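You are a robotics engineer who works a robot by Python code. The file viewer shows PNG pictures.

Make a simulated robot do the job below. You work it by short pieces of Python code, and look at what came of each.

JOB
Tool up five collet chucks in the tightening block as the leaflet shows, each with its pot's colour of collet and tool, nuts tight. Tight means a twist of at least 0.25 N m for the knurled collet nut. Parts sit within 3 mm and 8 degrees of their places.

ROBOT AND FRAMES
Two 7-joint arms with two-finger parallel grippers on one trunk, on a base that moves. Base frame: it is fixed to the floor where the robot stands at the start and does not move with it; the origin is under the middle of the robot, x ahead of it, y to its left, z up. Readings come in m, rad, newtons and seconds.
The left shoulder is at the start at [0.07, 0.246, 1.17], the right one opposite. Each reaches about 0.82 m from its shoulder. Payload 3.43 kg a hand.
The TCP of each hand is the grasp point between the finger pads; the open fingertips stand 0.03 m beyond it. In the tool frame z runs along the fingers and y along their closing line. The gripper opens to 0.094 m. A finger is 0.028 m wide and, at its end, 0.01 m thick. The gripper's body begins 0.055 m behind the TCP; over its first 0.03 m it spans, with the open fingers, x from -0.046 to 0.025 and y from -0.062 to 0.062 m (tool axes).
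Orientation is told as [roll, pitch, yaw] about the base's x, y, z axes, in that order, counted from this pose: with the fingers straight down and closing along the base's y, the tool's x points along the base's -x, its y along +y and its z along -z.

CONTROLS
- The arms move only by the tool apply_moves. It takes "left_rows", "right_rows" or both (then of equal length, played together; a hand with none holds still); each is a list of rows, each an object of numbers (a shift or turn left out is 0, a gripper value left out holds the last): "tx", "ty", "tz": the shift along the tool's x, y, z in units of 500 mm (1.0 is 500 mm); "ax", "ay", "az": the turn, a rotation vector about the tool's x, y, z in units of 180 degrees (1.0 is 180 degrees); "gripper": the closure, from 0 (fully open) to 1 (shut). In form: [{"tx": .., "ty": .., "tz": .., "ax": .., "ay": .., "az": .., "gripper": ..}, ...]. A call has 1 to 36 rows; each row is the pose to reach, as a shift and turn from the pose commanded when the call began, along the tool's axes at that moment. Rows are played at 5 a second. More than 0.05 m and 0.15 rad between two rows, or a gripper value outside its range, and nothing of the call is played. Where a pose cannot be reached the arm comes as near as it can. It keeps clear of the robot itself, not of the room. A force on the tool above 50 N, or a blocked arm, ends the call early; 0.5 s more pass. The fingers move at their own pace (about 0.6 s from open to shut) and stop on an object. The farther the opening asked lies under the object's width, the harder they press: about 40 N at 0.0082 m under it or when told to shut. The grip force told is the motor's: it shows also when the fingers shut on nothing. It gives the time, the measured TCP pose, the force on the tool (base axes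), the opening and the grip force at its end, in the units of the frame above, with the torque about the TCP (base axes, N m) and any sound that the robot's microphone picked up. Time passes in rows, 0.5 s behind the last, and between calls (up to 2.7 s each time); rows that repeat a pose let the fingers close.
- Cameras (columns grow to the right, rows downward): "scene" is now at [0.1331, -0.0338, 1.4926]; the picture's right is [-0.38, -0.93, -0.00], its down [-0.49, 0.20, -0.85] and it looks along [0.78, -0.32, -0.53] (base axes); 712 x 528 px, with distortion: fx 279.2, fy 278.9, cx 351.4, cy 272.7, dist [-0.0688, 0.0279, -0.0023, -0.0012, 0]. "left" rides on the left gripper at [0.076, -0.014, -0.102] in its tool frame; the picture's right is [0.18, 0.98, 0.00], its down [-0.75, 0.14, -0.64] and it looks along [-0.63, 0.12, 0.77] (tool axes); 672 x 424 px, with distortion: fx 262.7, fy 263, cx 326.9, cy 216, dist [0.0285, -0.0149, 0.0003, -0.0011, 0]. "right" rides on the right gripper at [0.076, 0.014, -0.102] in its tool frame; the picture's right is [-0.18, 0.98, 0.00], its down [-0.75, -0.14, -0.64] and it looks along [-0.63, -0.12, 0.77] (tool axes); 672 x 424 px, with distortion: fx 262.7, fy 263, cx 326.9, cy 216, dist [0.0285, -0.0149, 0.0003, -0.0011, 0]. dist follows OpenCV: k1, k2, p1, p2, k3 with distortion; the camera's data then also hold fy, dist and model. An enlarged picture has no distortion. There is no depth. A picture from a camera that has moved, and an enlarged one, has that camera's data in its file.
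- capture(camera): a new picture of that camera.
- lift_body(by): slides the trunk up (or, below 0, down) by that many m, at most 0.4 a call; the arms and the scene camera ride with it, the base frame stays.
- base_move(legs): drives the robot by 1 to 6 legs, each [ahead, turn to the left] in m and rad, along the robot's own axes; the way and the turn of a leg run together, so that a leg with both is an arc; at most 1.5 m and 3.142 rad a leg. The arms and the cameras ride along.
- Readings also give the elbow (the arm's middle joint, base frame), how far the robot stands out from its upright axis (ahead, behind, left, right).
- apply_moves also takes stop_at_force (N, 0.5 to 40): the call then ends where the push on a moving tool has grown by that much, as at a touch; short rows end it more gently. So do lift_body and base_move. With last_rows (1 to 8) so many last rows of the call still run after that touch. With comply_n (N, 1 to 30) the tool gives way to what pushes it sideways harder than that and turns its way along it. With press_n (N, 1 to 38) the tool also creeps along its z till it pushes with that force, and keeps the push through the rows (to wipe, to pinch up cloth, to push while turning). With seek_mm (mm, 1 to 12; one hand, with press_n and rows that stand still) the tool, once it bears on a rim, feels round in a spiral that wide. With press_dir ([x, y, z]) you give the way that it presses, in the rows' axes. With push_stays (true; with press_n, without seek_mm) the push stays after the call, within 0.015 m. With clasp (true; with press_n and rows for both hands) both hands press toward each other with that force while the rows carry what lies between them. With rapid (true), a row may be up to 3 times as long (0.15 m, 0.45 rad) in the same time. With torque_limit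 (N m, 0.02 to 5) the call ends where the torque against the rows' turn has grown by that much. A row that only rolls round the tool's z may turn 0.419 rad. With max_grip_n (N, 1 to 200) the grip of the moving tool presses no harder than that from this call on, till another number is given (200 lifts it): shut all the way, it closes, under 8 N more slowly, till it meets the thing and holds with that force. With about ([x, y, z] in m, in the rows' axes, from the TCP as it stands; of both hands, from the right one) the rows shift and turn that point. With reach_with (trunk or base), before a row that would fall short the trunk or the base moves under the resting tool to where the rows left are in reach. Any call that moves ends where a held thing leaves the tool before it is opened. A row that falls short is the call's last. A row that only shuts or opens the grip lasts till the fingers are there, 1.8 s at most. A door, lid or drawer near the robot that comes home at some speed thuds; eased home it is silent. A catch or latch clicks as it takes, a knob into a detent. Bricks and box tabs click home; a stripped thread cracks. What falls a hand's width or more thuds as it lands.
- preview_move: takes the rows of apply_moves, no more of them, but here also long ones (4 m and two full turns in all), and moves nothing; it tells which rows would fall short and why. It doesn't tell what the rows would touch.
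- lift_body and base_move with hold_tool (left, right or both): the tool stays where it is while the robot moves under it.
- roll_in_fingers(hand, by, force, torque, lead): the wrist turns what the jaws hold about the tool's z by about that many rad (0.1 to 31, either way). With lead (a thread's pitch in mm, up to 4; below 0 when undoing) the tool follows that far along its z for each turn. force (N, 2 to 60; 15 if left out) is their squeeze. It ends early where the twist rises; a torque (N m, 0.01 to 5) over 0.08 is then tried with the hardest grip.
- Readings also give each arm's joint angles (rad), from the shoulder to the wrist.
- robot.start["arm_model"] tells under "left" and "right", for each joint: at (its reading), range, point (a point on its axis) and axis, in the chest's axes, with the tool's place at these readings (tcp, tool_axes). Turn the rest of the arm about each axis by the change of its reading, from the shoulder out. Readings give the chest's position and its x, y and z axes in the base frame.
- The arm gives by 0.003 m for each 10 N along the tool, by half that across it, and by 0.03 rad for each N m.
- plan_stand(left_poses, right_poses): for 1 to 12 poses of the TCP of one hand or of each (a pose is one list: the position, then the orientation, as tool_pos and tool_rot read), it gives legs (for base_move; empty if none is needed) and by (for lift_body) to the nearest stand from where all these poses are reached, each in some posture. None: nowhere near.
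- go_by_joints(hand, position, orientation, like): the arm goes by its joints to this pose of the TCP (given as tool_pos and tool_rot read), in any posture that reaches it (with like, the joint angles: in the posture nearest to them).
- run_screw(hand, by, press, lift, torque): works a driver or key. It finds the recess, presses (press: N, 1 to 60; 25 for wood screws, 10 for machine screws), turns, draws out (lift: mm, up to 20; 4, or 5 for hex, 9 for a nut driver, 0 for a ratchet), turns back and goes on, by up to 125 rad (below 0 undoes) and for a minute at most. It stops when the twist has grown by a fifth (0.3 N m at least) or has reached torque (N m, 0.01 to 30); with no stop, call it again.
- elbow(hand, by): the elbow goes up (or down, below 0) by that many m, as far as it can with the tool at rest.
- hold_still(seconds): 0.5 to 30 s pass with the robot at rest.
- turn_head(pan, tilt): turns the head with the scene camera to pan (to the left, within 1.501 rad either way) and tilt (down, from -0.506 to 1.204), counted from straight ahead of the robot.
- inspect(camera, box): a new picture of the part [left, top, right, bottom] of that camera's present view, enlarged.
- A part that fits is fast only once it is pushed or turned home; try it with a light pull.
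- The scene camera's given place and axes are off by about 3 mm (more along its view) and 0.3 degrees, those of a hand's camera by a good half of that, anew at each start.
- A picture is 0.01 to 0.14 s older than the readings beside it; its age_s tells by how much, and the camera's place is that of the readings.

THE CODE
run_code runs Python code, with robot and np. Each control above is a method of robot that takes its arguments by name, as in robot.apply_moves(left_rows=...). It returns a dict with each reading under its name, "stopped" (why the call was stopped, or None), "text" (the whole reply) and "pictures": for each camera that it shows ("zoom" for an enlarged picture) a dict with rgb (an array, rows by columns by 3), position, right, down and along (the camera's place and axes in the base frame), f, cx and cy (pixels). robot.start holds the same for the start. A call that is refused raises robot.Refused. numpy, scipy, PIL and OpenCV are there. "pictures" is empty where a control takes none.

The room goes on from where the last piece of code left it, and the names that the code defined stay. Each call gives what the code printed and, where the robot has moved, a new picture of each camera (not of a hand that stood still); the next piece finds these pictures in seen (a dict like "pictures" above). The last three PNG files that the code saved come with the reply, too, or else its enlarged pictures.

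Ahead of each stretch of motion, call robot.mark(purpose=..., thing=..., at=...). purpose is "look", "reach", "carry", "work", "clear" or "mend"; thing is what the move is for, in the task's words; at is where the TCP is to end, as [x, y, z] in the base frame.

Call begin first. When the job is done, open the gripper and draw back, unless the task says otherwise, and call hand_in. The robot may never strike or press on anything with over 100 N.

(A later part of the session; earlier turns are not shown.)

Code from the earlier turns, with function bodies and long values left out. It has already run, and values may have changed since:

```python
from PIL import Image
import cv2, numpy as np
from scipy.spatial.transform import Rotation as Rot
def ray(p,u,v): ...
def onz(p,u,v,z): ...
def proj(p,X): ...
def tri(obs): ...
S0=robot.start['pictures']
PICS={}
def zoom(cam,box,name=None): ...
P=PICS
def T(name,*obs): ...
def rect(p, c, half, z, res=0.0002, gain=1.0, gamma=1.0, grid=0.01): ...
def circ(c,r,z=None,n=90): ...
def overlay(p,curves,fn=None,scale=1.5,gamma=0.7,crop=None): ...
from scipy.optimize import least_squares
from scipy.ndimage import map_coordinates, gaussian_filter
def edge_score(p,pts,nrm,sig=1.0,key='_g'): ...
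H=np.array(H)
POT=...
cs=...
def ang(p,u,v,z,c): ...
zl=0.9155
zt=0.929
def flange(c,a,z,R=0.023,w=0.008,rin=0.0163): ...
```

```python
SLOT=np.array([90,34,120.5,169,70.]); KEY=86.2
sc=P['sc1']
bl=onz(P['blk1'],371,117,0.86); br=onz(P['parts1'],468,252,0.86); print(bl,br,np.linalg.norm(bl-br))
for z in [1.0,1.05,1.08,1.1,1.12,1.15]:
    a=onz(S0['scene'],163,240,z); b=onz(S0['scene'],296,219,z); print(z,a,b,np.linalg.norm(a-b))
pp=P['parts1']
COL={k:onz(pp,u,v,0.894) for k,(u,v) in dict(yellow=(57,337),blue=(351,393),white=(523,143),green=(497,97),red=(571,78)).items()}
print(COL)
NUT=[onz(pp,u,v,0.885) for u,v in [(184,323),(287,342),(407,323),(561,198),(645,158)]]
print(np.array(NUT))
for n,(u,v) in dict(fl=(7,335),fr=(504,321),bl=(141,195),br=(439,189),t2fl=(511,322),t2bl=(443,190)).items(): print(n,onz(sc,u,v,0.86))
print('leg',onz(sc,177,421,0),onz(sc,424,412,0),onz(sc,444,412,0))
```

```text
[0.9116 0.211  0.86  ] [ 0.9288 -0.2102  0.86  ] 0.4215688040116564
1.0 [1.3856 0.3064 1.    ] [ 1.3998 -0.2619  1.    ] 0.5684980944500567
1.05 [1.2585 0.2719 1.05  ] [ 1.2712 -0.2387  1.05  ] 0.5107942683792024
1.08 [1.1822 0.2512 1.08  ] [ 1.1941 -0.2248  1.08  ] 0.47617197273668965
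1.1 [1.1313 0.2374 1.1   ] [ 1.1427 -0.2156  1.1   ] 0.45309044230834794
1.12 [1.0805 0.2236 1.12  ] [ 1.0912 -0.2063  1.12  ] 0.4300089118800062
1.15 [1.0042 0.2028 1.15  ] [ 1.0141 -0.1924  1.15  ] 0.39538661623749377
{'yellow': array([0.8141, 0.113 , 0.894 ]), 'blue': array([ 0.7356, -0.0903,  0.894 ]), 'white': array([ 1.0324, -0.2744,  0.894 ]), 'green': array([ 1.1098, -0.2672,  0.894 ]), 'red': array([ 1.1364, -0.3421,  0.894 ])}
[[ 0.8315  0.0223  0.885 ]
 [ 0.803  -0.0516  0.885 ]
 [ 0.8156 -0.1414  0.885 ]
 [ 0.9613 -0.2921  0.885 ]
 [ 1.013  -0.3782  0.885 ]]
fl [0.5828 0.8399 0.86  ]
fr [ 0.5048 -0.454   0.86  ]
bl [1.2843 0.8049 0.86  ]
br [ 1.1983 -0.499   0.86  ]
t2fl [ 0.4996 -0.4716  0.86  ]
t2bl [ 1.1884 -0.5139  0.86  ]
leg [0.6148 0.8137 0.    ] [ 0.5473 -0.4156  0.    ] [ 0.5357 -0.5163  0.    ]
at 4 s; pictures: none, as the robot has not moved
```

```python
R0=np.diag([-1.,1,-1])
def Rof(rpy): return Rot.from_euler('xyz',rpy).as_matrix()@R0
def rpy_of(R): return Rot.from_matrix(R@R0.T).as_euler('xyz')
def Ry(yaw_deg,tilt_deg=0.):
    # tilt>0: fingers point away from camera side
    return Rot.from_euler('z',yaw_deg,degrees=True).as_matrix()@Rot.from_euler('y',-tilt_deg,degrees=True).as_matrix()@R0
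AM=robot.start['arm_model']
def fk(hand,q,full=False):
    m=AM[hand]; R=np.eye(3); t=np.zeros(3); pts=[];axs=[]
    for i in range(7):
        a=np.array(m['axis'][i]);a=a/np.linalg.norm(a); p=np.array(m['point'][i])
        pts.append(R@p+t);axs.append(R@a)
        Ri=Rot.from_rotvec(a*(q[i]-m['at'][i])).as_matrix()
        t=R@(p-Ri@p)+t; R=R@Ri
    X=R@np.array(m['tcp'])+t; RR=R@np.array(m['tool_axes']).T
    return (X,RR,np.array(pts),np.array(axs)) if full else (X,RR)
def ik(hand,X,R,q0,it=60,margin=0.05):
    q=np.array(q0,float); rg=np.array(AM[hand]['range'])
    for k in range(it):
        x,r,pts,axs=fk(hand,q,True)
        e=np.r_[X-x,0.2*Rot.from_matrix(R@r.T).as_rotvec()]
        if np.linalg.norm(e)<2e-4: break
        J=np.vstack([np.cross(axs,x-pts).T,0.2*axs.T])
        w=np.ones(7)
        for _ in range(2):
            Jw=J*w; dq=w*(Jw.T@np.linalg.solve(Jw@Jw.T+1e-4*np.eye(6),e))
            hit=((q+dq<rg[:,0]+margin)&(dq<0))|((q+dq>rg[:,1]-margin)&(dq>0))
            if not hit.any(): break
            w=np.where(hit,0.03,w)
        dq*=min(1,0.3/np.abs(dq).max()); q=np.clip(q+dq,rg[:,0]+margin,rg[:,1]-margin)
    return q,np.linalg.norm(e)
def tochest(X,R,stand):
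    bx,by,th,cz=stand; Rb=Rot.from_euler('z',th).as_matrix()
    return Rb.T@(np.array(X)-[bx,by,cz]),Rb.T@R
ST=dict(robot.start)
def upd(r):
    for k,v in r.items():
        if k not in('pictures','text'): ST[k]=v
    return r
def pose(hand): return np.array(ST[hand+'_tool_pos']),Rof(ST[hand+'_tool_rot'])
def brief(r,hands=('left','right')):
    print('t',r.get('clock'),'stopped:',r.get('stopped'))
    for h in hands:
        if h+'_tool_pos' in r:
            print(h,r[h+'_tool_pos'],'rot',np.round(np.degrees(r[h+'_tool_rot']),2),'F',r[h+'_wrist_force'],'T',r[h+'_torque'],'w',r[h+'_width'],'g',r[h+'_grasp_force'],'q',r[h+'_joint angles'])
    known=('clock','left_','right_','trunk travel','robot x','stands out','chest ','head pan')
    for l in r['text'].split('\n'):
        if l.strip() and not l.startswith(known): print('  |',l)
for stand in [(0.22,0.08,0.35,1.17),(0.25,0.1,0.4,1.17),(0.25,0.05,0.5,1.17),(0.28,0.0,0.7,1.17)]:
    print(stand)
    q=np.array(ST['right_joint angles'])
    for n,X,yaw in [('H1',H[0],10),('H5',H[4],10),('T5',POT[4]+[0,0,0.05],30),('T1',POT[0]+[0,0,0.05],45),('T1hi',POT[0]+[0,0,0.12],45)]:
        x,r=tochest(X,Ry(yaw),stand); q,e=ik('right',x,r,q)
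        print(n,np.round(e,4),np.round(q,2),'d',np.round(np.linalg.norm(x+[0,0,0.19]-[0.07,-0.246,0]),3))
poses=[list(H[0])+[0,0,0.2],list(H[4])+[0,0,0.2],list(POT[0]+[0,0,0.12])+[0,0,0.7],list(POT[4]+[0,0,0.05])+[0,0,0.5]]
print(robot.plan_stand(right_poses=poses))
print(robot.plan_stand(right_poses=[list(COL['red']+[0,0,0.02])+[0,0,0.0]]))
```

```text
(0.22, 0.08, 0.35, 1.17)
H1 0.0 [ 2.72  0.29 -1.16  2.17  0.68 -0.7  -1.23] d 0.346
H5 0.0001 [ 2.26  0.25 -0.73  1.43  0.81 -1.1  -0.52] d 0.51
T5 0.0 [ 2.75 -0.26  0.    2.18  0.61 -0.7  -0.25] d 0.345
T1 0.0001 [ 2.05 -0.35  0.64  0.96 -0.07 -1.35  0.75] d 0.581
T1hi 0.0002 [ 2.16 -0.32  0.7   0.94  0.01 -1.51  0.79] d 0.584
(0.25, 0.1, 0.4, 1.17)
H1 0.0 [ 2.82  0.36 -1.35  2.18  0.61 -0.67 -1.33] d 0.343
H5 0.0001 [ 2.37  0.32 -0.82  1.58  0.76 -1.01 -0.63] d 0.483
T5 0.0001 [ 2.85 -0.16 -0.02  2.36  0.49 -0.6  -0.24] d 0.296
T1 0.0 [ 2.26 -0.32  0.55  1.29  0.02 -1.14  0.68] d 0.535
T1hi 0.0001 [ 2.37 -0.27  0.61  1.27  0.1  -1.31  0.72] d 0.538
(0.25, 0.05, 0.5, 1.17)
H1 0.0 [ 2.9   0.31 -1.44  2.32  0.58 -0.6  -1.34] d 0.305
H5 0.0001 [ 2.44  0.3  -0.87  1.72  0.75 -0.94 -0.64] d 0.453
T5 0.0 [ 2.86 -0.24 -0.01  2.36  0.63 -0.62 -0.22] d 0.295
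T1 0.0 [ 2.18 -0.29  0.54  1.17 -0.   -1.21  0.77] d 0.554
T1hi 0.0001 [ 2.29 -0.26  0.6   1.15  0.08 -1.38  0.82] d 0.557
(0.28, 0.0, 0.7, 1.17)
H1 0.0022 [ 2.89  0.32 -1.81  2.46  0.84 -0.61 -1.74] d 0.265
H5 0.0 [ 2.48  0.26 -1.12  1.99  0.97 -0.89 -0.89] d 0.391
T5 0.0147 [ 2.92 -0.35 -0.05  2.46  0.86 -0.68 -0.23] d 0.25
T1 0.0 [ 2.29 -0.35  0.31  1.29  0.29 -1.12  0.69] d 0.535
T1hi 0.0001 [ 2.42 -0.31  0.35  1.27  0.34 -1.29  0.75] d 0.538
{'stopped': None, 'text': 'legs: [[0.0, 0.464], [0.3354, 0.0], [0.0, -0.202]]\nby: 0.0', 'legs': [[0.0, 0.464], [0.3354, 0.0], [0.0, -0.202]], 'by': 0.0, 'pictures': {}}
{'stopped': None, 'text': 'legs: [[0.525, 0.0], [0.0, 0.262]]\nby: 0.0', 'legs': [[0.525, 0.0], [0.0, 0.262]], 'by': 0.0, 'pictures': {}}
at 4 s; pictures: scene
```

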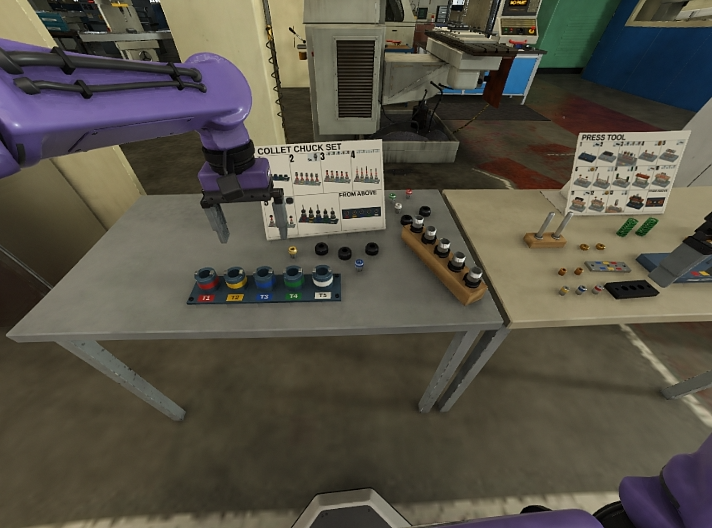

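```python
from scipy.spatial.transform import Slerp
def row_of(p0,r0,p,r,g=None):
    t=r0.T@(np.array(p)-p0)/0.5; a=Rot.from_matrix(r0.T@r).as_rotvec()/np.pi
    d=dict(tx=float(t[0]),ty=float(t[1]),tz=float(t[2]),ax=float(a[0]),ay=float(a[1]),az=float(a[2]))
    if g is not None: d['gripper']=float(np.clip(g,0,1))
    return d
def G(w): return float(np.clip(1-w/0.094,0,1))
GR={'left':0.0,'right':0.0}
def plan(hand,wps,v=0.04,w=0.13,blend=0.04,acc=0.34,vend=None,start=None):
    """wps: list of (pos,R or None,grip or None). returns list of (pos,R,g)"""
    p0,r0=pose(hand) if start is None else start
    Ps=[p0];Rs=[r0];Gs=[GR[hand]]
    for wp in wps:
        Ps.append(np.array(wp[0],float)); Rs.append(Rs[-1] if len(wp)<2 or wp[1] is None else wp[1]); Gs.append(Gs[-1] if len(wp)<3 or wp[2] is None else wp[2])
    n=len(Ps)-1; sl=Slerp(np.arange(n+1),Rot.from_matrix(np.array(Rs))); Ps=np.array(Ps)
    L=np.linalg.norm(np.diff(Ps,axis=0),axis=1)+1e-9
    us=np.linspace(0,n,400*n+1)
    X=np.stack([np.interp(us,np.arange(n+1),Ps[:,i]) for i in range(3)],1)
    for k in range(1,n):
        b=min(blend,0.5*L[k-1],0.5*L[k]); ua=k-b/L[k-1]; ub=k+b/L[k]
        A=Ps[k]+(Ps[k-1]-Ps[k])*b/L[k-1]; B=Ps[k]+(Ps[k+1]-Ps[k])*b/L[k]
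        m=(us>ua)&(us<ub); t=np.interp(us[m],[ua,k,ub],[0,.5,1])[:,None]
        X[m]=(1-t)**2*A+2*t*(1-t)*Ps[k]+t**2*B
    RR=sl(us); da=(RR[:-1].inv()*RR[1:]).magnitude(); dx=np.linalg.norm(np.diff(X,axis=0),axis=1)
    ds=np.maximum(np.maximum(dx/v,da/w),1e-9); s=np.r_[0,np.cumsum(ds)]
    ae=acc if vend is None else vend
    sm=(s[1:]+s[:-1])/2
    sp=np.minimum(1,np.minimum(np.sqrt(2*acc*sm),np.sqrt(2*ae*(s[-1]-sm))))
    t=np.r_[0,np.cumsum(ds/np.maximum(sp,1e-3))]; N=max(1,int(np.ceil(t[-1])))
    uu=np.interp(np.linspace(0,t[-1],N+1)[1:],t,us)
    out=[]
    for u in uu:
        u=min(u,n)
        out.append((np.array([np.interp(u,us,X[:,i]) for i in range(3)]),sl(u).as_matrix(),float(np.interp(u,np.arange(n+1),Gs))))
    return out
def rows_of(hand,pl):
    p0,r0=pose(hand); return [row_of(p0,r0,*x) for x in pl]
def play(plans,preview=False,quiet=False,**kw):
    N=max(len(p) for p in plans.values())
    plans={h:p+[p[-1]]*(N-len(p)) for h,p in plans.items()}
    if preview:
        idx=np.unique(np.round(np.linspace(0,N-1,min(N,36))).astype(int))
        r=robot.preview_move(**{h+'_rows':rows_of(h,[p[i] for i in idx]) for h,p in plans.items()}); print(N,'rows;',r['text']); return r
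    i=0
    while i<N:
        r=upd(robot.apply_moves(**{h+'_rows':rows_of(h,p[i:i+36]) for h,p in plans.items()},**kw))
        for h,p in plans.items():
            if p[min(i+36,N)-1][2] is not None: GR[h]=p[min(i+36,N)-1][2]
        i+=36
        if r['stopped']: break
    if not quiet: brief(r,tuple(plans))
    return r
def go(hand,wps,preview=False,v=0.04,w=0.13,blend=0.04,vend=None,**kw):
    return play({hand:plan(hand,wps,v=v,w=w,blend=blend,vend=vend)},preview=preview,**kw)
tgt=[0.40,0.47,1.19]
go('left',[(tgt,Ry(0))],preview=True)
robot.mark(purpose='clear',thing='tightening block',at=tgt)
r=go('left',[(tgt,Ry(0))])
```

```text
13 rows; every row is in reach
t 6.7 stopped: None
left [0.399, 0.4721, 1.1895] rot [-0.17 -0.17 -0.06] F [-0.4, -1.1, 0.6] T [0.0, 0.03, 0.01] w 0.0941 g 0.0 q [2.96, 1.415, 0.668, 1.738, -0.164, -2.702, 1.442]
  | left joints allow a turn about the tool's z of: [4.538, -1.571]
at 7 s; pictures: scene, left
```

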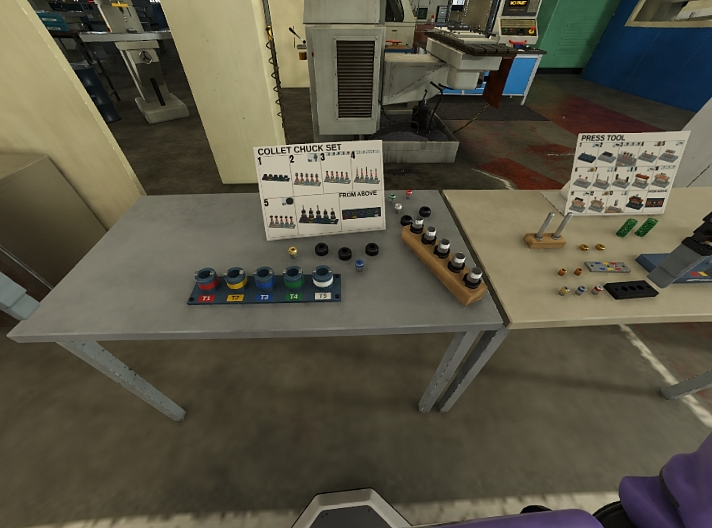

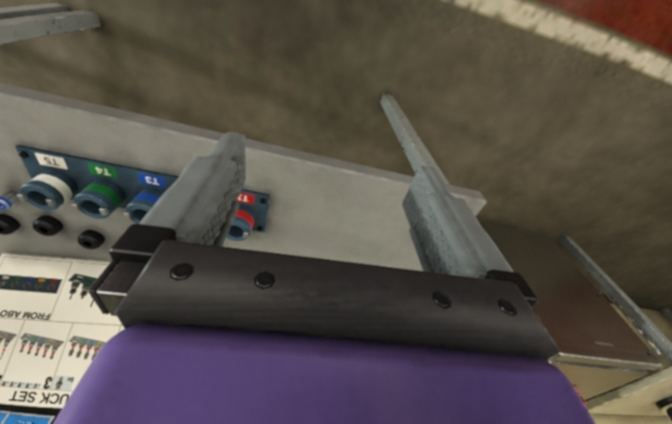

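```python
PICS['sc2']=seen['scene']; PICS['l2']=seen['left']
z=zoom('scene',[235,130,415,250])
z=zoom('right',[0,150,250,370])
z=zoom('scene',[258,188,328,240])
```

```text
at 7 s; pictures: 033_zoom.png, 034_zoom.png, 035_zoom.png
```

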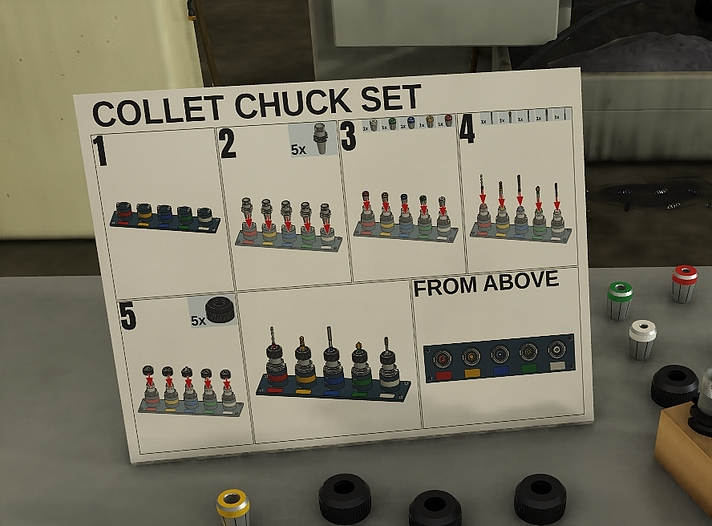

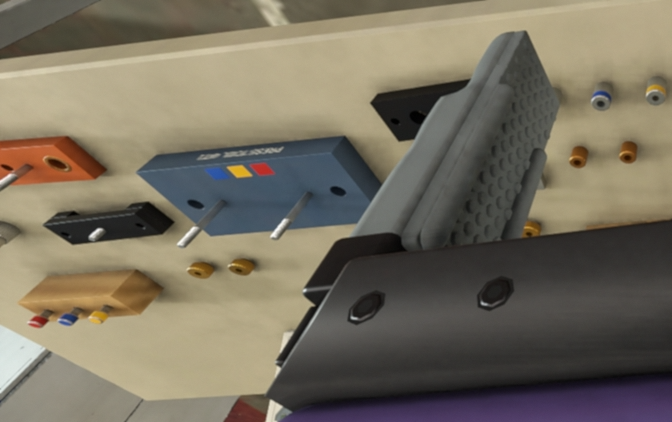

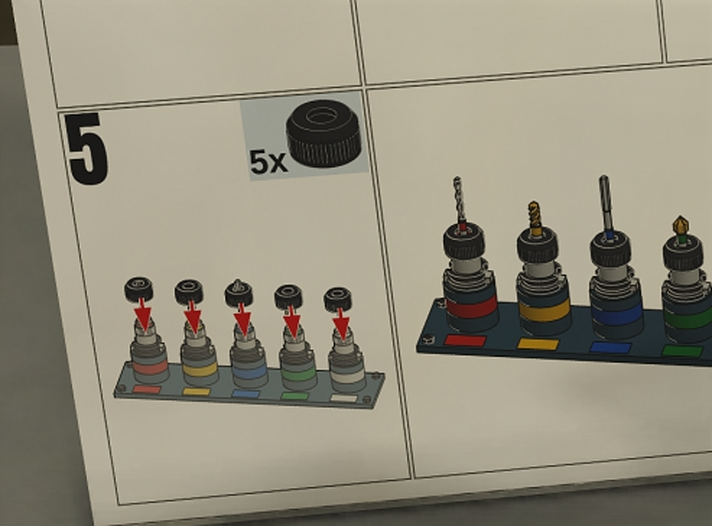

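```python
robot.mark(purpose='reach',thing='collet chuck',at=[0.836,-0.307,1.173])
r=upd(robot.base_move(legs=[[0.12,0.55],[0.155,-0.15]])); brief(r); print(r['robot x, y, heading'],r['chest position'])
r=upd(robot.turn_head(pan=-0.55,tilt=0.95))
```

```text
t 10.5 stopped: None
left [0.431, 0.6953, 1.1891] rot [-0.06 -0.06 23.38] F [0.8, 0.2, -0.1] T [0.03, -0.02, 0.0] w 0.0941 g 0.1 q [2.957, 1.414, 0.67, 1.738, -0.171, -2.695, 1.436]
right [0.8419, -0.2937, 1.1723] rot [-0.11  0.11 23.32] F [-0.3, -0.9, 0.0] T [-0.02, 0.01, 0.01] w 0.094 g 0.0 q [2.67, 0.159, -1.004, 1.436, 0.792, -1.583, -0.592]
[0.2524, 0.1054, 0.406] [0.2515, 0.1051, 1.1723]
at 12 s; pictures: scene, right, left
```

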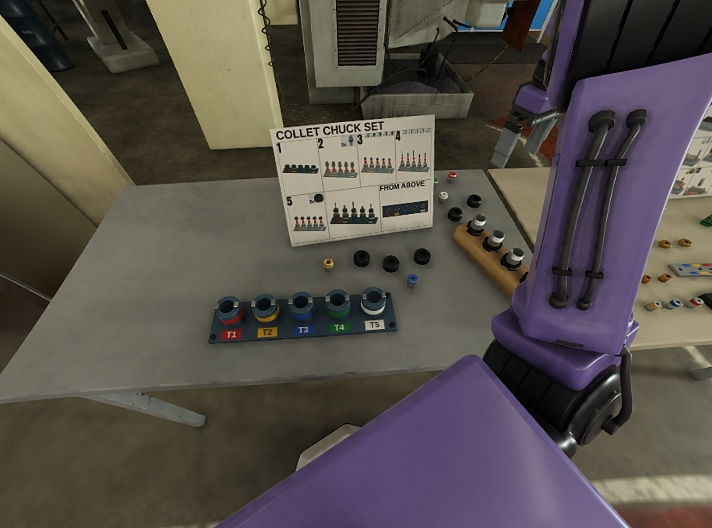

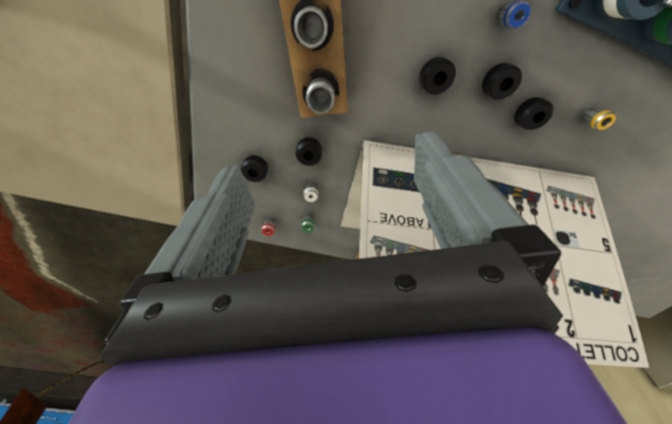

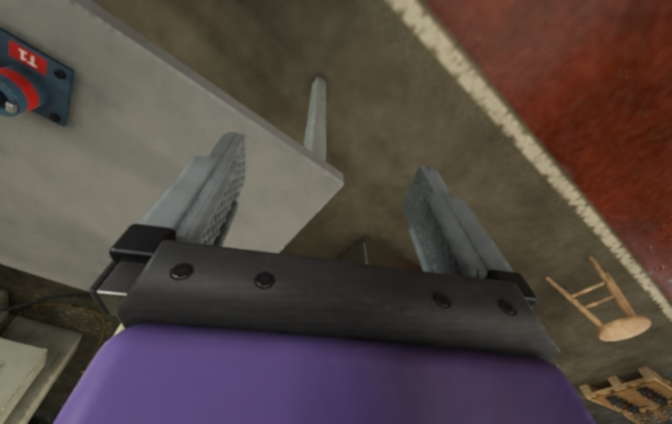

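```python
PICS['sc3']=seen['scene']; PICS['r3']=seen['right']
def zoom_at(cam,X,size_px,name=None,base=None):
    p=base if base is not None else robot.capture(camera=cam)['pictures'][cam]
    u,v=proj(p,X)[0]; h,w=p['rgb'].shape[:2]; a=size_px/2; b=a*h/w
    l=int(np.clip(u-a,0,w-2*a)); t=int(np.clip(v-b,0,h-2*b))
    return zoom(cam,[l,t,l+int(2*a),t+int(2*b)],name)
def holder_curves(h,a=None,dz=0):
    cs=[circ(h,0.016),circ(h,0.0128)]
    if a is not None: cs+=[(flange(h,np.radians(a),h[2]-0.0315),(0,255,0))]
    return cs
z=zoom_at('right',(H[3]+H[4])/2-[0,0,0.01],220,'h45r',seen['right'])
overlay(z,holder_curves(H[3],SLOT[3])+holder_curves(H[4],SLOT[4]),'a.png')
z=zoom_at('scene',POT[2],200,'pots3',seen['scene'])
cs=[]
for h in POT: cs+= [circ(h,0.016),(circ(h,0.028),(0,255,0))]
overlay(z,cs,'b.png')
z=zoom_at('scene',H[3],100,'h3s',seen['scene'])
overlay(z,sum([holder_curves(H[i],SLOT[i]) for i in range(5)],[]),'c.png')
```

```text
at 12 s; pictures: a.png, b.png, c.png
```

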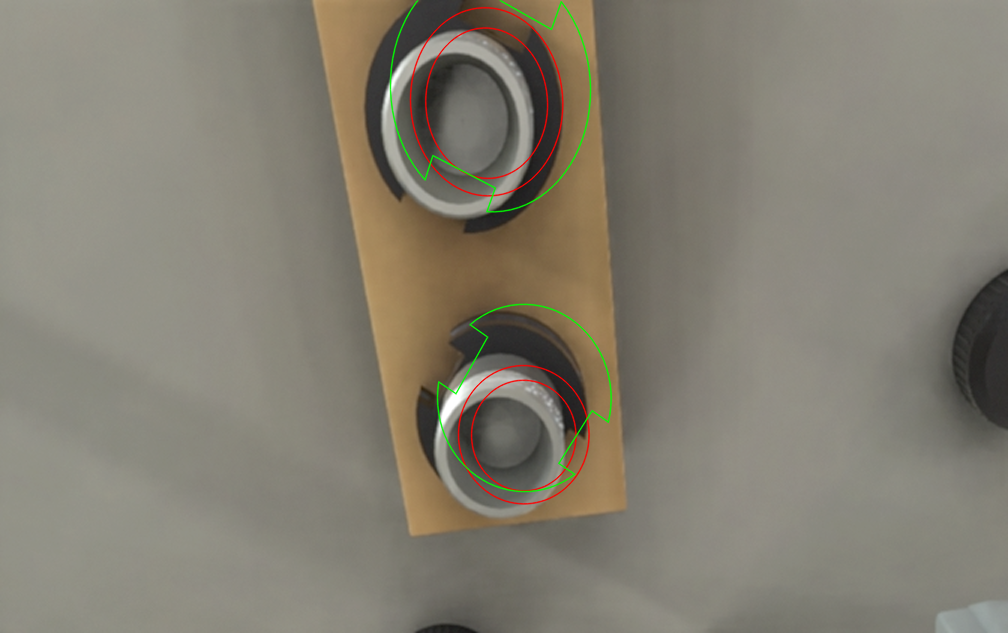

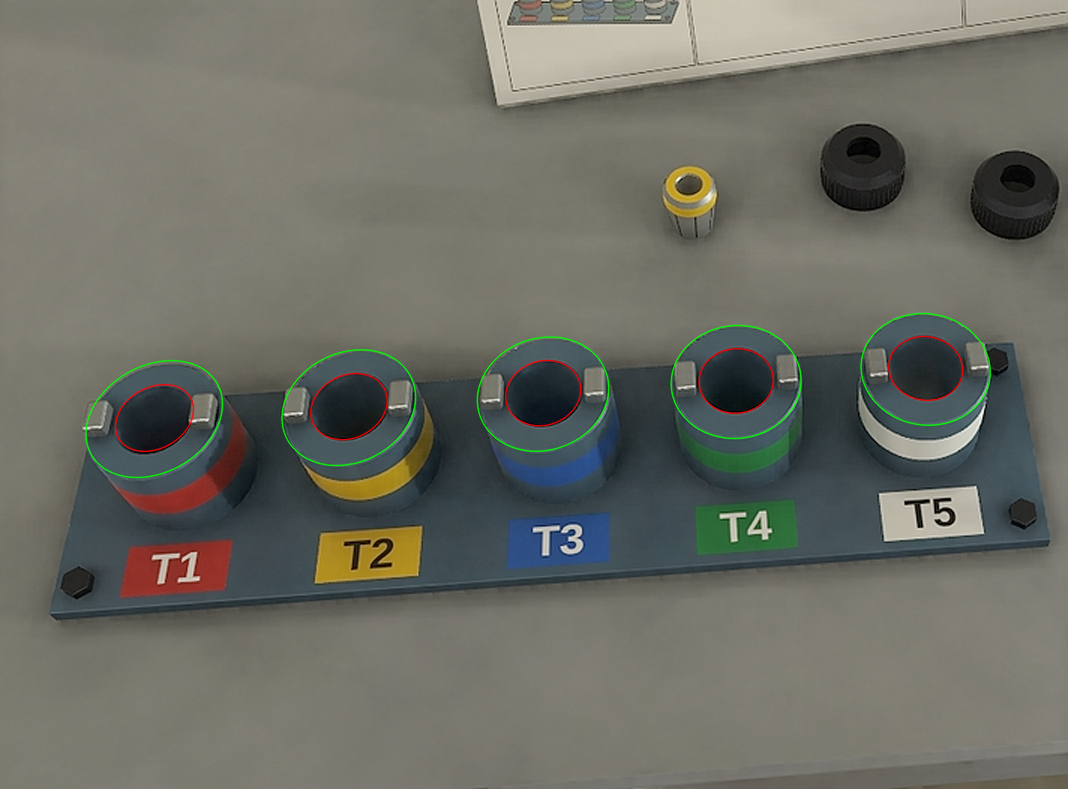

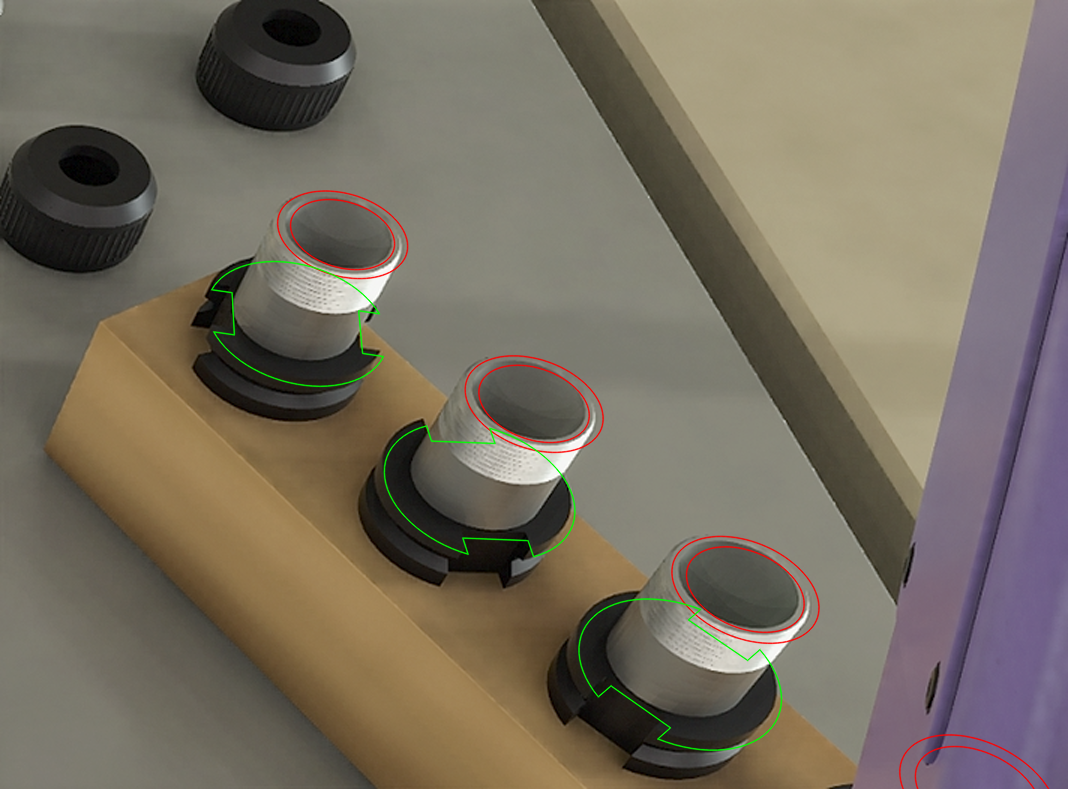

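```python
from scipy.optimize import minimize
def gray(p,sig=1.0):
    k='_g%.1f'%sig
    if k not in p: p[k]=np.stack([gaussian_filter(np.sqrt(p['rgb'][...,i].astype(float)+1),sig) for i in range(3)],-1)
    return p[k]
def samp(g,q): return np.stack([map_coordinates(g[...,i],[q[:,1],q[:,0]],order=1,mode='nearest') for i in range(3)],1)
def fit_circle(p,c,r,sign=0,search=0.008,arc=None,fix_r=False,sig=1.2,rtol=0.12,ret=False):
    """horizontal circle at height c[2]; sign=+1: brighter outside, -1: darker outside, 0: any"""
    g=gray(p,sig); a=np.linspace(0,2*np.pi,72,endpoint=False)
    if arc is not None: a=np.radians(np.linspace(arc[0],arc[1],72))
    n=np.stack([np.cos(a),np.sin(a),0*a],1); c=np.array(c,float)
    def sc(x,rr,d=1.3):
        cc=np.array([x[0],x[1],c[2]]); A=proj(p,cc+n*rr); B=proj(p,cc+n*(rr+1e-4)); D=B-A; D/=np.linalg.norm(D,axis=1)[:,None]
        e=samp(g,A+D*d)-samp(g,A-D*d)
        e=np.linalg.norm(e,axis=1) if sign==0 else sign*e.sum(1)/1.73
        return np.mean(np.sign(e)*np.sqrt(np.abs(e)+0.05))
    best=None
    st=max(search/8,0.0003)
    for dx in np.arange(-search,search+1e-9,st):
        for dy in np.arange(-search,search+1e-9,st):
            s=sc(c[:2]+[dx,dy],r,3.0)
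            if best is None or s>best[0]: best=(s,c[:2]+[dx,dy])
    x=np.r_[best[1],r]*1000
    for d in (2.5,1.3):
        f=lambda x:-sc(x[:2]/1000,r if fix_r else float(np.clip(x[2]/1000,r*(1-rtol),r*(1+rtol))),d)
        o=minimize(f,x,method='Nelder-Mead',options=dict(initial_simplex=x+np.vstack([np.zeros(3),np.eye(3)*0.3]),xatol=0.005,fatol=1e-5)); x=o.x
    return np.array([x[0]/1000,x[1]/1000,c[2]]),(r if fix_r else x[2]/1000),-o.fun
OBS=[]  # (picname, cam, feature, u, v, angular radius)
def add_circle(pic,cam,feat,c,r,**kw):
    p=P[pic]; cc,rr,s=fit_circle(p,c,r,**kw); u,v=proj(p,cc)[0]
    OBS.append(dict(pic=pic,cam=cam,feat=feat,u=u,v=v,ar=rr/np.linalg.norm(cc-p['position'])))
    print(pic,feat,cc,round(rr*1000,2),round(s,2)); return cc,rr
for pic,cam,idx in [('p12s','scene',[0,1]),('p45s','scene',[3,4]),('blk1','scene',[2]),('pots3','scene',range(5)),('p45l','left',[2,3])]:
    for i in idx: add_circle(pic,cam,'T%d'%(i+1),POT[i],0.016,sign=1,search=0.003)
for pic,cam,idx in [('h12s','scene',[0,1]),('h345s','scene',[2,3,4]),('h3s','scene',[2,3,4]),('h345l','left',[3,4]),('h45r','right',[3,4])]:
    for i in idx: add_circle(pic,cam,'H%d'%(i+1),H[i],0.0128,sign=1,search=0.008 if cam!='scene' else 0.003)
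```

```text
p12s T1 [0.7024 0.3495 0.918 ] 16.14 1.26
p12s T2 [0.6971 0.267  0.918 ] 16.08 1.36
p45s T4 [0.6868 0.1025 0.918 ] 16.22 1.58
p45s T5 [0.6816 0.0203 0.918 ] 16.35 1.44
blk1 T3 [0.6923 0.1856 0.918 ] 16.35 1.69
pots3 T1 [0.7019 0.3499 0.918 ] 16.53 1.69
pots3 T2 [0.6968 0.267  0.918 ] 16.39 1.8
pots3 T3 [0.6917 0.1848 0.918 ] 16.54 1.8
pots3 T4 [0.6866 0.1029 0.918 ] 16.43 1.78
pots3 T5 [0.6815 0.0204 0.918 ] 16.48 1.58
p45l T3 [0.6927 0.1833 0.918 ] 16.07 1.65
p45l T4 [0.6878 0.1013 0.918 ] 16.1 1.61
h12s H1 [ 0.6037 -0.3825  0.9605] 12.97 1.58
h12s H2 [ 0.6656 -0.3605  0.9605] 13.02 1.68
h345s H3 [ 0.7273 -0.3386  0.9605] 13.04 1.84
h345s H4 [ 0.789  -0.3168  0.9605] 12.79 1.64
h345s H5 [ 0.8495 -0.2954  0.9605] 13.0 1.47
h3s H3 [ 0.7285 -0.3377  0.9605] 13.07 1.93
h3s H4 [ 0.7893 -0.3162  0.9605] 13.54 1.64
h3s H5 [ 0.8511 -0.2943  0.9605] 13.48 1.57
h345l H4 [ 0.7923 -0.3184  0.9605] 13.35 1.68
h345l H5 [ 0.8542 -0.2962  0.9605] 12.98 1.69
h45r H4 [ 0.7949 -0.3216  0.9605] 13.11 2.14
h45r H5 [ 0.857  -0.2995  0.9605] 13.07 1.84
at 12 s; pictures: none, as the robot has not moved
```

```python
def campose(p,d):
    M=np.stack([p['right'],p['down'],p['along']],1); U,_,Vt=np.linalg.svd(M); M=U@Vt
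    return np.array(p['position'])+M@d[:3], M@Rot.from_rotvec(d[3:]).as_matrix()
CAL={c:np.zeros(6) for c in('scene','left','right')}
def cal(p,cam,extra=None):
    q={k:v for k,v in p.items()}
    o,M=campose(p,CAL[cam]+(0 if extra is None else extra)); q['position']=o;q['right']=M[:,0];q['down']=M[:,1];q['along']=M[:,2]
    return q
FE={}; 
for i in range(5): FE['T%d'%(i+1)]=POT[i].copy(); FE['H%d'%(i+1)]=H[i].copy()
def vkey(o): return (o['cam'],)+tuple(np.round(P[o['pic']]['position'],4))
def group(f): return f[0] if f[0] in 'THNS' and f[1:].isdigit() else None
PRI=[] # (feature, xyz with nan, sigma)
def ba(verbose=True):
    feats=sorted({o['feat'] for o in OBS}); views=sorted({vkey(o) for o in OBS}); cams=['scene','left','right']
    groups=sorted({group(f) for f in feats if group(f)})
    x0=np.r_[np.concatenate([FE[f] for f in feats]),np.concatenate([CAL[c] for c in cams]),np.zeros(6*len(views))]
    nf=3*len(feats)
    for o in OBS:
        p=P[o['pic']]; _,d=ray(p,o['u'],o['v']); M=campose(p,np.zeros(6))[1]; o['d']=M.T@d
    def res(x,det=False):
        F={f:x[3*i:3*i+3] for i,f in enumerate(feats)}; C={c:x[nf+6*i:nf+6*i+6] for i,c in enumerate(cams)}
        V={v:x[nf+18+6*i:nf+24+6*i] for i,v in enumerate(views)}; out=[];dd=[];cache={}
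        for o in OBS:
            k=vkey(o)
            if k not in cache: cache[k]=campose(P[o['pic']],C[o['cam']]+V[k])
            pos,M=cache[k]; X=M.T@(F[o['feat']]-pos); D=np.linalg.norm(X); e=np.cross(X/D,o['d'])*D
            s=np.hypot(0.0002,0.0005*D)*o.get('s',1); out.append(e/s); dd.append(np.linalg.norm(e))
        for c in cams:
            k=1 if c=='scene' else 0.58
            out.append(C[c]/(np.array([.002,.002,.003,.004,.004,.004])*k))
        for v in views: out.append(V[v]/np.array([.0004,.0004,.0004,.001,.001,.001]))
        for g in groups:
            fs=[f for f in feats if group(f)==g]; A=np.array([F[f] for f in fs])
            out.append((A[:,2]-A[:,2].mean())/0.0002)
            if g in 'TH' and len(fs)==5: out.append(np.diff(A[:,:2],2,axis=0).ravel()/(0.0001 if g=='T' else 0.0005))
        for f,val,s in PRI:
            if f in F:
                m=~np.isnan(val); out.append((F[f]-np.nan_to_num(val))[m]/s)
        if det: return F,C,V,dd
        return np.concatenate(out)
    o=least_squares(res,x0,x_scale=1e-3,loss='soft_l1',f_scale=2.)
    F,C,V,dd=res(o.x,True); FE.update({k:v.copy() for k,v in F.items()}); CAL.update({k:v.copy() for k,v in C.items()})
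    cov=np.linalg.inv(o.jac.T@o.jac); sd=np.sqrt(np.diag(cov))
    if verbose:
        for i,f in enumerate(feats): print(f,F[f],np.round(sd[3*i:3*i+3]*1000,1))
        for i,c in enumerate(cams): print(c,np.round(C[c]*1000,2),np.round(sd[nf+6*i:nf+6*i+6]*1000,1))
        print('res mm',np.round(np.array(dd)*1000,1),'cost',o.cost)
ba()
```

```text
H1 [ 0.6084 -0.387   0.9593] [1.4 1.4 1.9]
H2 [ 0.6707 -0.3649  0.9593] [1.4 1.3 1.9]
H3 [ 0.7328 -0.3429  0.9594] [1.3 1.3 1.9]
H4 [ 0.7947 -0.321   0.9594] [1.4 1.2 1.9]
H5 [ 0.8568 -0.2991  0.9593] [1.5 1.2 1.9]
T1 [0.703  0.3479 0.9184] [1.8 1.9 2.4]
T2 [0.6981 0.2656 0.9184] [1.7 1.6 2.4]
T3 [0.6933 0.1833 0.9184] [1.6 1.4 2.3]
T4 [0.6884 0.101  0.9184] [1.6 1.2 2.4]
T5 [0.6835 0.0186 0.9184] [1.6 1.1 2.3]
scene [ 0.36 -0.35 -0.46  2.35  1.67 -2.65] [1.5 1.6 1.7 2.3 2.1 2. ]
left [-0.2   0.38 -0.4  -0.6  -0.06 -0.01] [1.  1.  1.4 2.1 2.  1.8]
right [ 0.36 -0.39  0.48  0.36  0.23  0.46] [1.1 1.1 1.5 2.2 2.2 2.3]
res mm [0.2 0.2 0.1 0.1 0.6 0.3 0.2 0.1 0.2 0.1 0.1 0.1 0.1 0.  0.2 0.4 0.5 0.3
 0.3 0.  0.2 0.2 0.1 0.1] cost 5.085930113928992
at 12 s; pictures: none, as the robot has not moved
```

```python
tgt=FE['H5']+[0,0,0.055]
robot.mark(purpose='reach',thing='collet chuck',at=list(FE['H5']+[0,0,0.006]))
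r=go('right',[(tgt,Ry(20),G(0.056))])
def last(cam):
    return robot.capture(camera=cam)['pictures'][cam]
P['r4']=last('right')
z=zoom_at('right',FE['H5'],150,'h5r4',P['r4'])
overlay(cal(z,'right'),holder_curves(FE['H5'],SLOT[4]),'a.png')
```

```text
t 13.9 stopped: None
right [0.8577, -0.3004, 1.0135] rot [ 0.11  0.11 20.17] F [0.5, 0.9, -0.2] T [0.02, -0.01, 0.02] w 0.0562 g 0.1 q [2.435, 0.293, -0.895, 1.536, 0.777, -1.161, -0.766]
  | right joints allow a turn about the tool's z of: [3.84, -2.967]
at 14 s; pictures: scene, right, a.png
```

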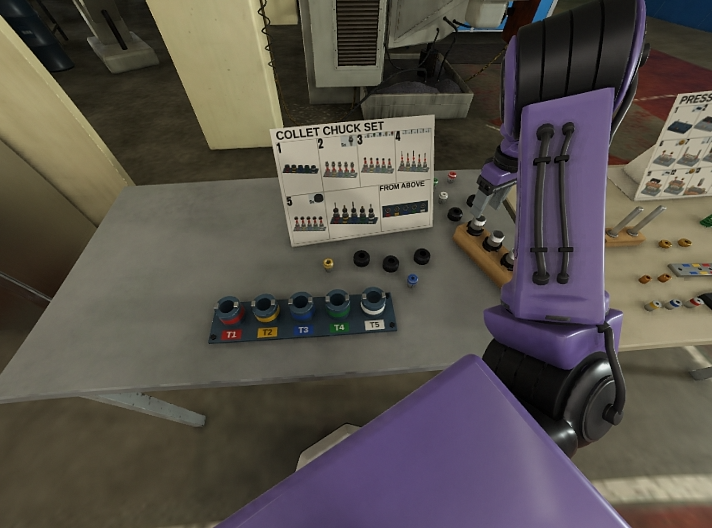

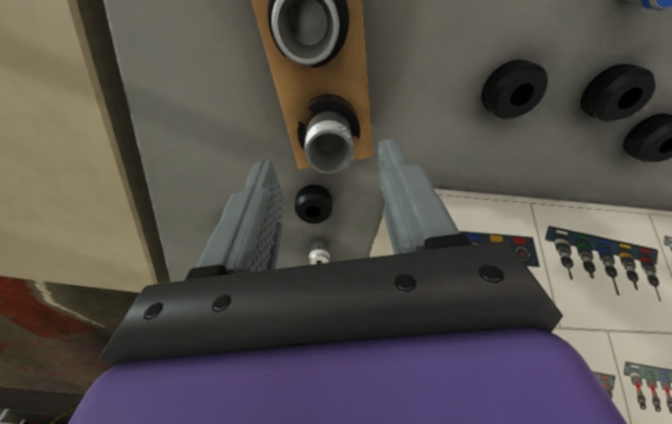

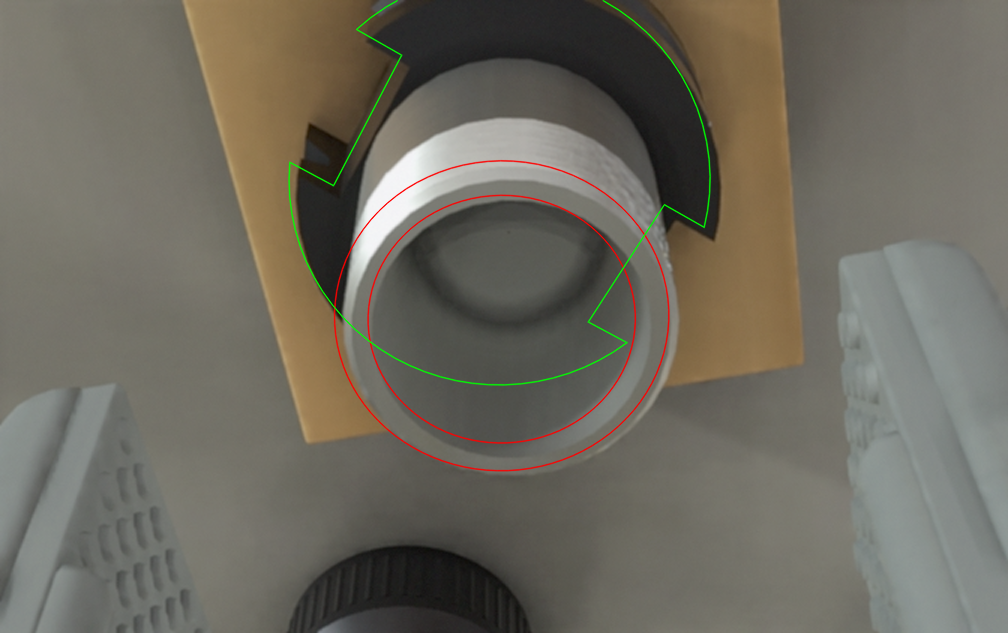

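```python
add_circle('h5r4','right','H5',FE['H5'],0.013,sign=1,search=0.002)
z=zoom_at('right',FE['H4'],150,'h4r4',P['r4'])
add_circle('h4r4','right','H4',FE['H4'],0.013,sign=1,search=0.002)
ba()
def toolpts(hand,pts):
    p,r=pose(hand); return np.array(pts)@r.T+p
def finger_curves(hand,w=None):
    w=ST[hand+'_width'] if w is None else w; cs=[]
    for s in(-1,1):
        cs.append((toolpts(hand,[[-.014,s*w/2,0],[-.014,s*w/2,.03],[.014,s*w/2,.03],[.014,s*w/2,0],[-.014,s*w/2,0]]),(255,255,0)))
    return cs
z=zoom('right',[230,110,430,236],'f4')
overlay(cal(z,'right'),finger_curves('right')+holder_curves(FE['H5'],SLOT[4]),'a.png')
```

```text
h5r4 H5 [ 0.8578 -0.2987  0.9593] 13.13 1.04
h4r4 H4 [ 0.7949 -0.321   0.9594] 13.42 1.42
H1 [ 0.6085 -0.3866  0.9603] [1.4 1.3 1.6]
H2 [ 0.6707 -0.3645  0.9603] [1.3 1.2 1.6]
H3 [ 0.7328 -0.3425  0.9603] [1.3 1.1 1.6]
H4 [ 0.7946 -0.3206  0.9603] [1.3 1.1 1.6]
H5 [ 0.8566 -0.2987  0.9603] [1.4 1.1 1.6]
T1 [0.7028 0.3476 0.9192] [1.8 1.8 2.2]
T2 [0.698  0.2654 0.9192] [1.7 1.5 2.2]
T3 [0.6932 0.1832 0.9192] [1.6 1.3 2.2]
T4 [0.6884 0.1009 0.9192] [1.5 1.1 2.2]
T5 [0.6835 0.0187 0.9192] [1.5 1.1 2.2]
scene [ 0.22 -0.5  -0.41  2.8   1.77 -2.95] [1.5 1.6 1.7 2.3 2.  2. ]
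left [-0.18  0.58 -0.59 -0.92 -0.19 -0.33] [1.  1.  1.4 2.1 1.9 1.8]
right [ 0.27 -0.65  0.78  0.09  0.8   0.82] [1.  1.  1.5 2.  2.1 2.2]
res mm [0.2 0.2 0.1 0.1 0.6 0.3 0.2 0.1 0.2 0.1 0.1 0.1 0.1 0.  0.1 0.4 0.5 0.3
 0.3 0.  0.2 0.2 0.1 0.  0.1 0. ] cost 5.747843707835872
at 14 s; pictures: a.png
```

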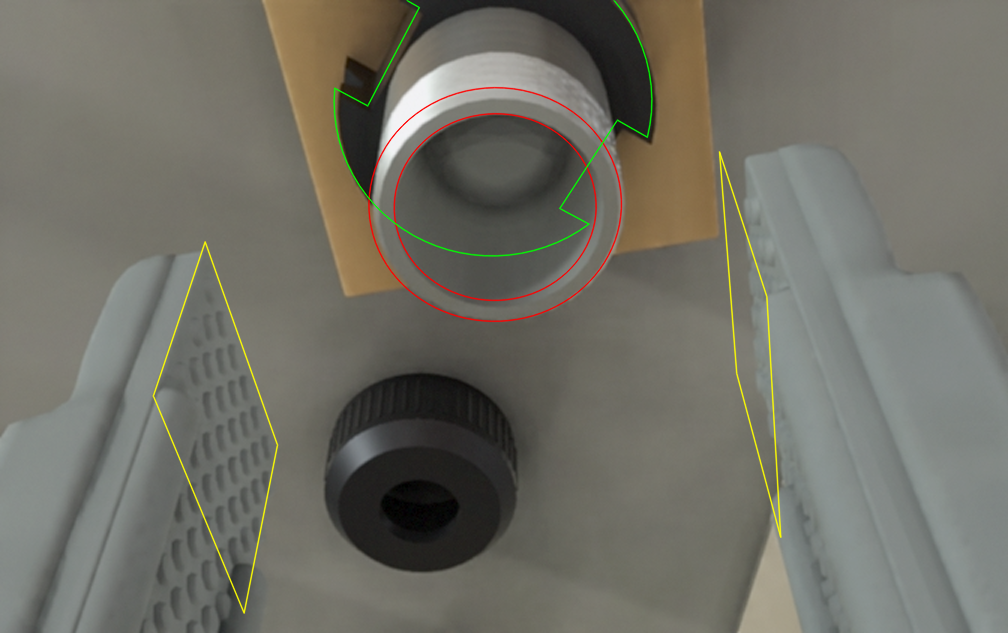

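```python
FING=[] # (cam, d in cam axes, nominal cam pose in tool frame, side, width)
def add_finger(pic,hand,uv,side):
    p=P[pic]; pt,rt=pose(hand); _,d=ray(p,*uv); o,M=campose(p,np.zeros(6))
    FING.append((hand,M.T@d,rt.T@(o-pt),rt.T@M,side,ST[hand+'_width']))
add_finger('f4','right',(200/1.5,251/1.5),1); add_finger('f4','right',(745/1.5,158/1.5),-1)
for f in FING:
    d=f[3]@f[1]; print(f[2], f[2]+d*(0.03-f[2][2])/d[2])
```

```text
[ 0.0763  0.0142 -0.1031] [ 0.0125 -0.0297  0.03  ]
[ 0.0763  0.0142 -0.1031] [0.0123 0.0305 0.03  ]
at 14 s; pictures: none, as the robot has not moved
```

```python
FING=[(f[0],f[1],f[2],f[3],-f[4],f[5]) for f in FING]
def ba(verbose=True,only=None):
    feats=sorted({o['feat'] for o in OBS}); views=sorted({vkey(o) for o in OBS}); cams=['scene','left','right']
    groups=sorted({group(f) for f in feats if group(f)})
    x0=np.r_[np.concatenate([FE[f] for f in feats]),np.concatenate([CAL[c] for c in cams]),np.zeros(6*len(views)),0.0125,0.002,0.03]
    nf=3*len(feats)
    for o in OBS:
        if 'd' not in o:
            p=P[o['pic']]; _,d=ray(p,o['u'],o['v']); M=campose(p,np.zeros(6))[1]; o['d']=M.T@d
    fi=np.array([feats.index(o['feat']) for o in OBS]); vi=np.array([views.index(vkey(o)) for o in OBS]); Dc=np.array([o['d'] for o in OBS]); so=np.array([o.get('s',1) for o in OBS])
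    vp={}
    for o in OBS: vp.setdefault(vkey(o),campose(P[o['pic']],np.zeros(6)))
    VO=np.array([vp[v][0] for v in views]); VM=np.array([vp[v][1] for v in views]); vc=np.array([cams.index(v[0]) for v in views])
    sc_=np.array([.002,.002,.003,.004,.004,.004])*np.array([1,.58,.58])[:,None]
    def res(x,det=False):
        F=x[:nf].reshape(-1,3); C=x[nf:nf+18].reshape(3,6); V=x[nf+18:-3].reshape(-1,6); d=C[vc]+V
        pos=VO+np.einsum('nij,nj->ni',VM,d[:,:3]); M=VM@Rot.from_rotvec(d[:,3:]).as_matrix()
        X=np.einsum('nji,nj->ni',M[vi],F[fi]-pos[vi]); D=np.linalg.norm(X,axis=1); e=np.cross(X,Dc)
        out=[(e/(np.hypot(0.0002,0.0005*D)*so)[:,None]).ravel(),(C/sc_).ravel(),(V/np.array([.0004,.0004,.0004,.001,.001,.001])).ravel()]
        for g in groups:
            A=F[[i for i,f in enumerate(feats) if group(f)==g]]
            out.append((A[:,2]-A[:,2].mean())/0.0002)
            if g in 'THN' and len(A)==5: out.append(np.diff(A[:,:2],2,axis=0).ravel()/dict(T=0.0001,H=0.0005,N=0.0003)[g])
        for f,val,s in PRI:
            if f in feats:
                m=~np.isnan(val); out.append((F[feats.index(f)]-np.nan_to_num(val))[m]/s)
        xc,dy,zc=x[-3:]; out.append((x[-3:]-[0.013,0.002,0.0295])/[0.0015,0.002,0.0008])
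        for hand,dc,o_,M_,side,w in FING:
            c=C[cams.index(hand)]; oo=o_+M_@c[:3]; dd=M_@Rot.from_rotvec(c[3:]).apply(dc)
            out.append(np.cross(np.array([xc,side*(w/2+dy),zc])-oo,dd)/0.0004)
        if det: return F,C,V,np.linalg.norm(e,axis=1)
        return np.concatenate(out)
    o=least_squares(res,x0,x_scale=1e-3,loss='soft_l1',f_scale=2.)
    F,C,V,dd=res(o.x,True); FE.update({k:F[i].copy() for i,k in enumerate(feats)}); CAL.update({k:C[i].copy() for i,k in enumerate(cams)})
    cov=np.linalg.inv(o.jac.T@o.jac); sd=np.sqrt(np.diag(cov))
    if verbose:
        for i,f in enumerate(feats):
            if only is None or f[0] in only: print(f,F[i],np.round(sd[3*i:3*i+3]*1000,1))
        for i,c in enumerate(cams): print(c,np.round(C[i]*1000,2),np.round(sd[nf+6*i:nf+6*i+6]*1000,1))
        print('finger',o.x[-3:],'res mm (last)',np.round(dd[-12:]*1000,1),'max',round(dd.max()*1000,1),'cost',round(o.cost,1))
ba()
tgt=FE['H5']+[0,0,0.006]
pl=plan('right',[(tgt,Ry(20))],v=0.025)
pl+=[(tgt,Ry(20),G(0.022))]
r=play({'right':pl},max_grip_n=40)
```

```text
H1 [ 0.6087 -0.3874  0.9601] [1.3 1.  1.6]
H2 [ 0.671  -0.3652  0.9601] [1.1 0.8 1.6]
H3 [ 0.7331 -0.3432  0.9601] [1.1 0.6 1.6]
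H4 [ 0.7951 -0.3214  0.9601] [1.1 0.6 1.5]
H5 [ 0.8571 -0.2994  0.9601] [1.1 0.6 1.5]
T1 [0.7031 0.3475 0.919 ] [1.7 1.8 2.2]
T2 [0.6983 0.2652 0.9189] [1.6 1.5 2.2]
T3 [0.6935 0.1829 0.919 ] [1.5 1.3 2.2]
T4 [0.6886 0.1006 0.919 ] [1.5 1.1 2.2]
T5 [0.6838 0.0183 0.919 ] [1.4 0.9 2.2]
scene [ 0.4  -0.56 -0.69  2.92  2.02 -2.98] [1.5 1.6 1.7 2.3 2.  1.9]
left [-0.35  0.63 -0.6  -1.   -0.46 -0.41] [1.  1.  1.4 2.1 1.9 1.8]
right [-0.51 -0.44  0.9   0.02  0.47  0.65] [0.4 0.8 1.4 2.  2.1 2.1]
finger [0.0129 0.0017 0.0296] res mm (last) [0.2 0.4 0.4 0.3 0.4 0.  0.2 0.2 0.1 0.  0.1 0. ] max 0.6 cost 6.2
t 15.8 stopped: None
right [0.8567, -0.2988, 0.9662] rot [ 0.06 -0.34 20.23] F [0.9, -0.7, 1.1] T [0.07, 0.03, 0.0] w 0.0314 g 37.3 q [2.37, 0.344, -0.843, 1.557, 0.766, -1.031, -0.827]
  | right joints allow a turn about the tool's z of: [4.014, -2.967]
at 16 s; pictures: scene, right
```

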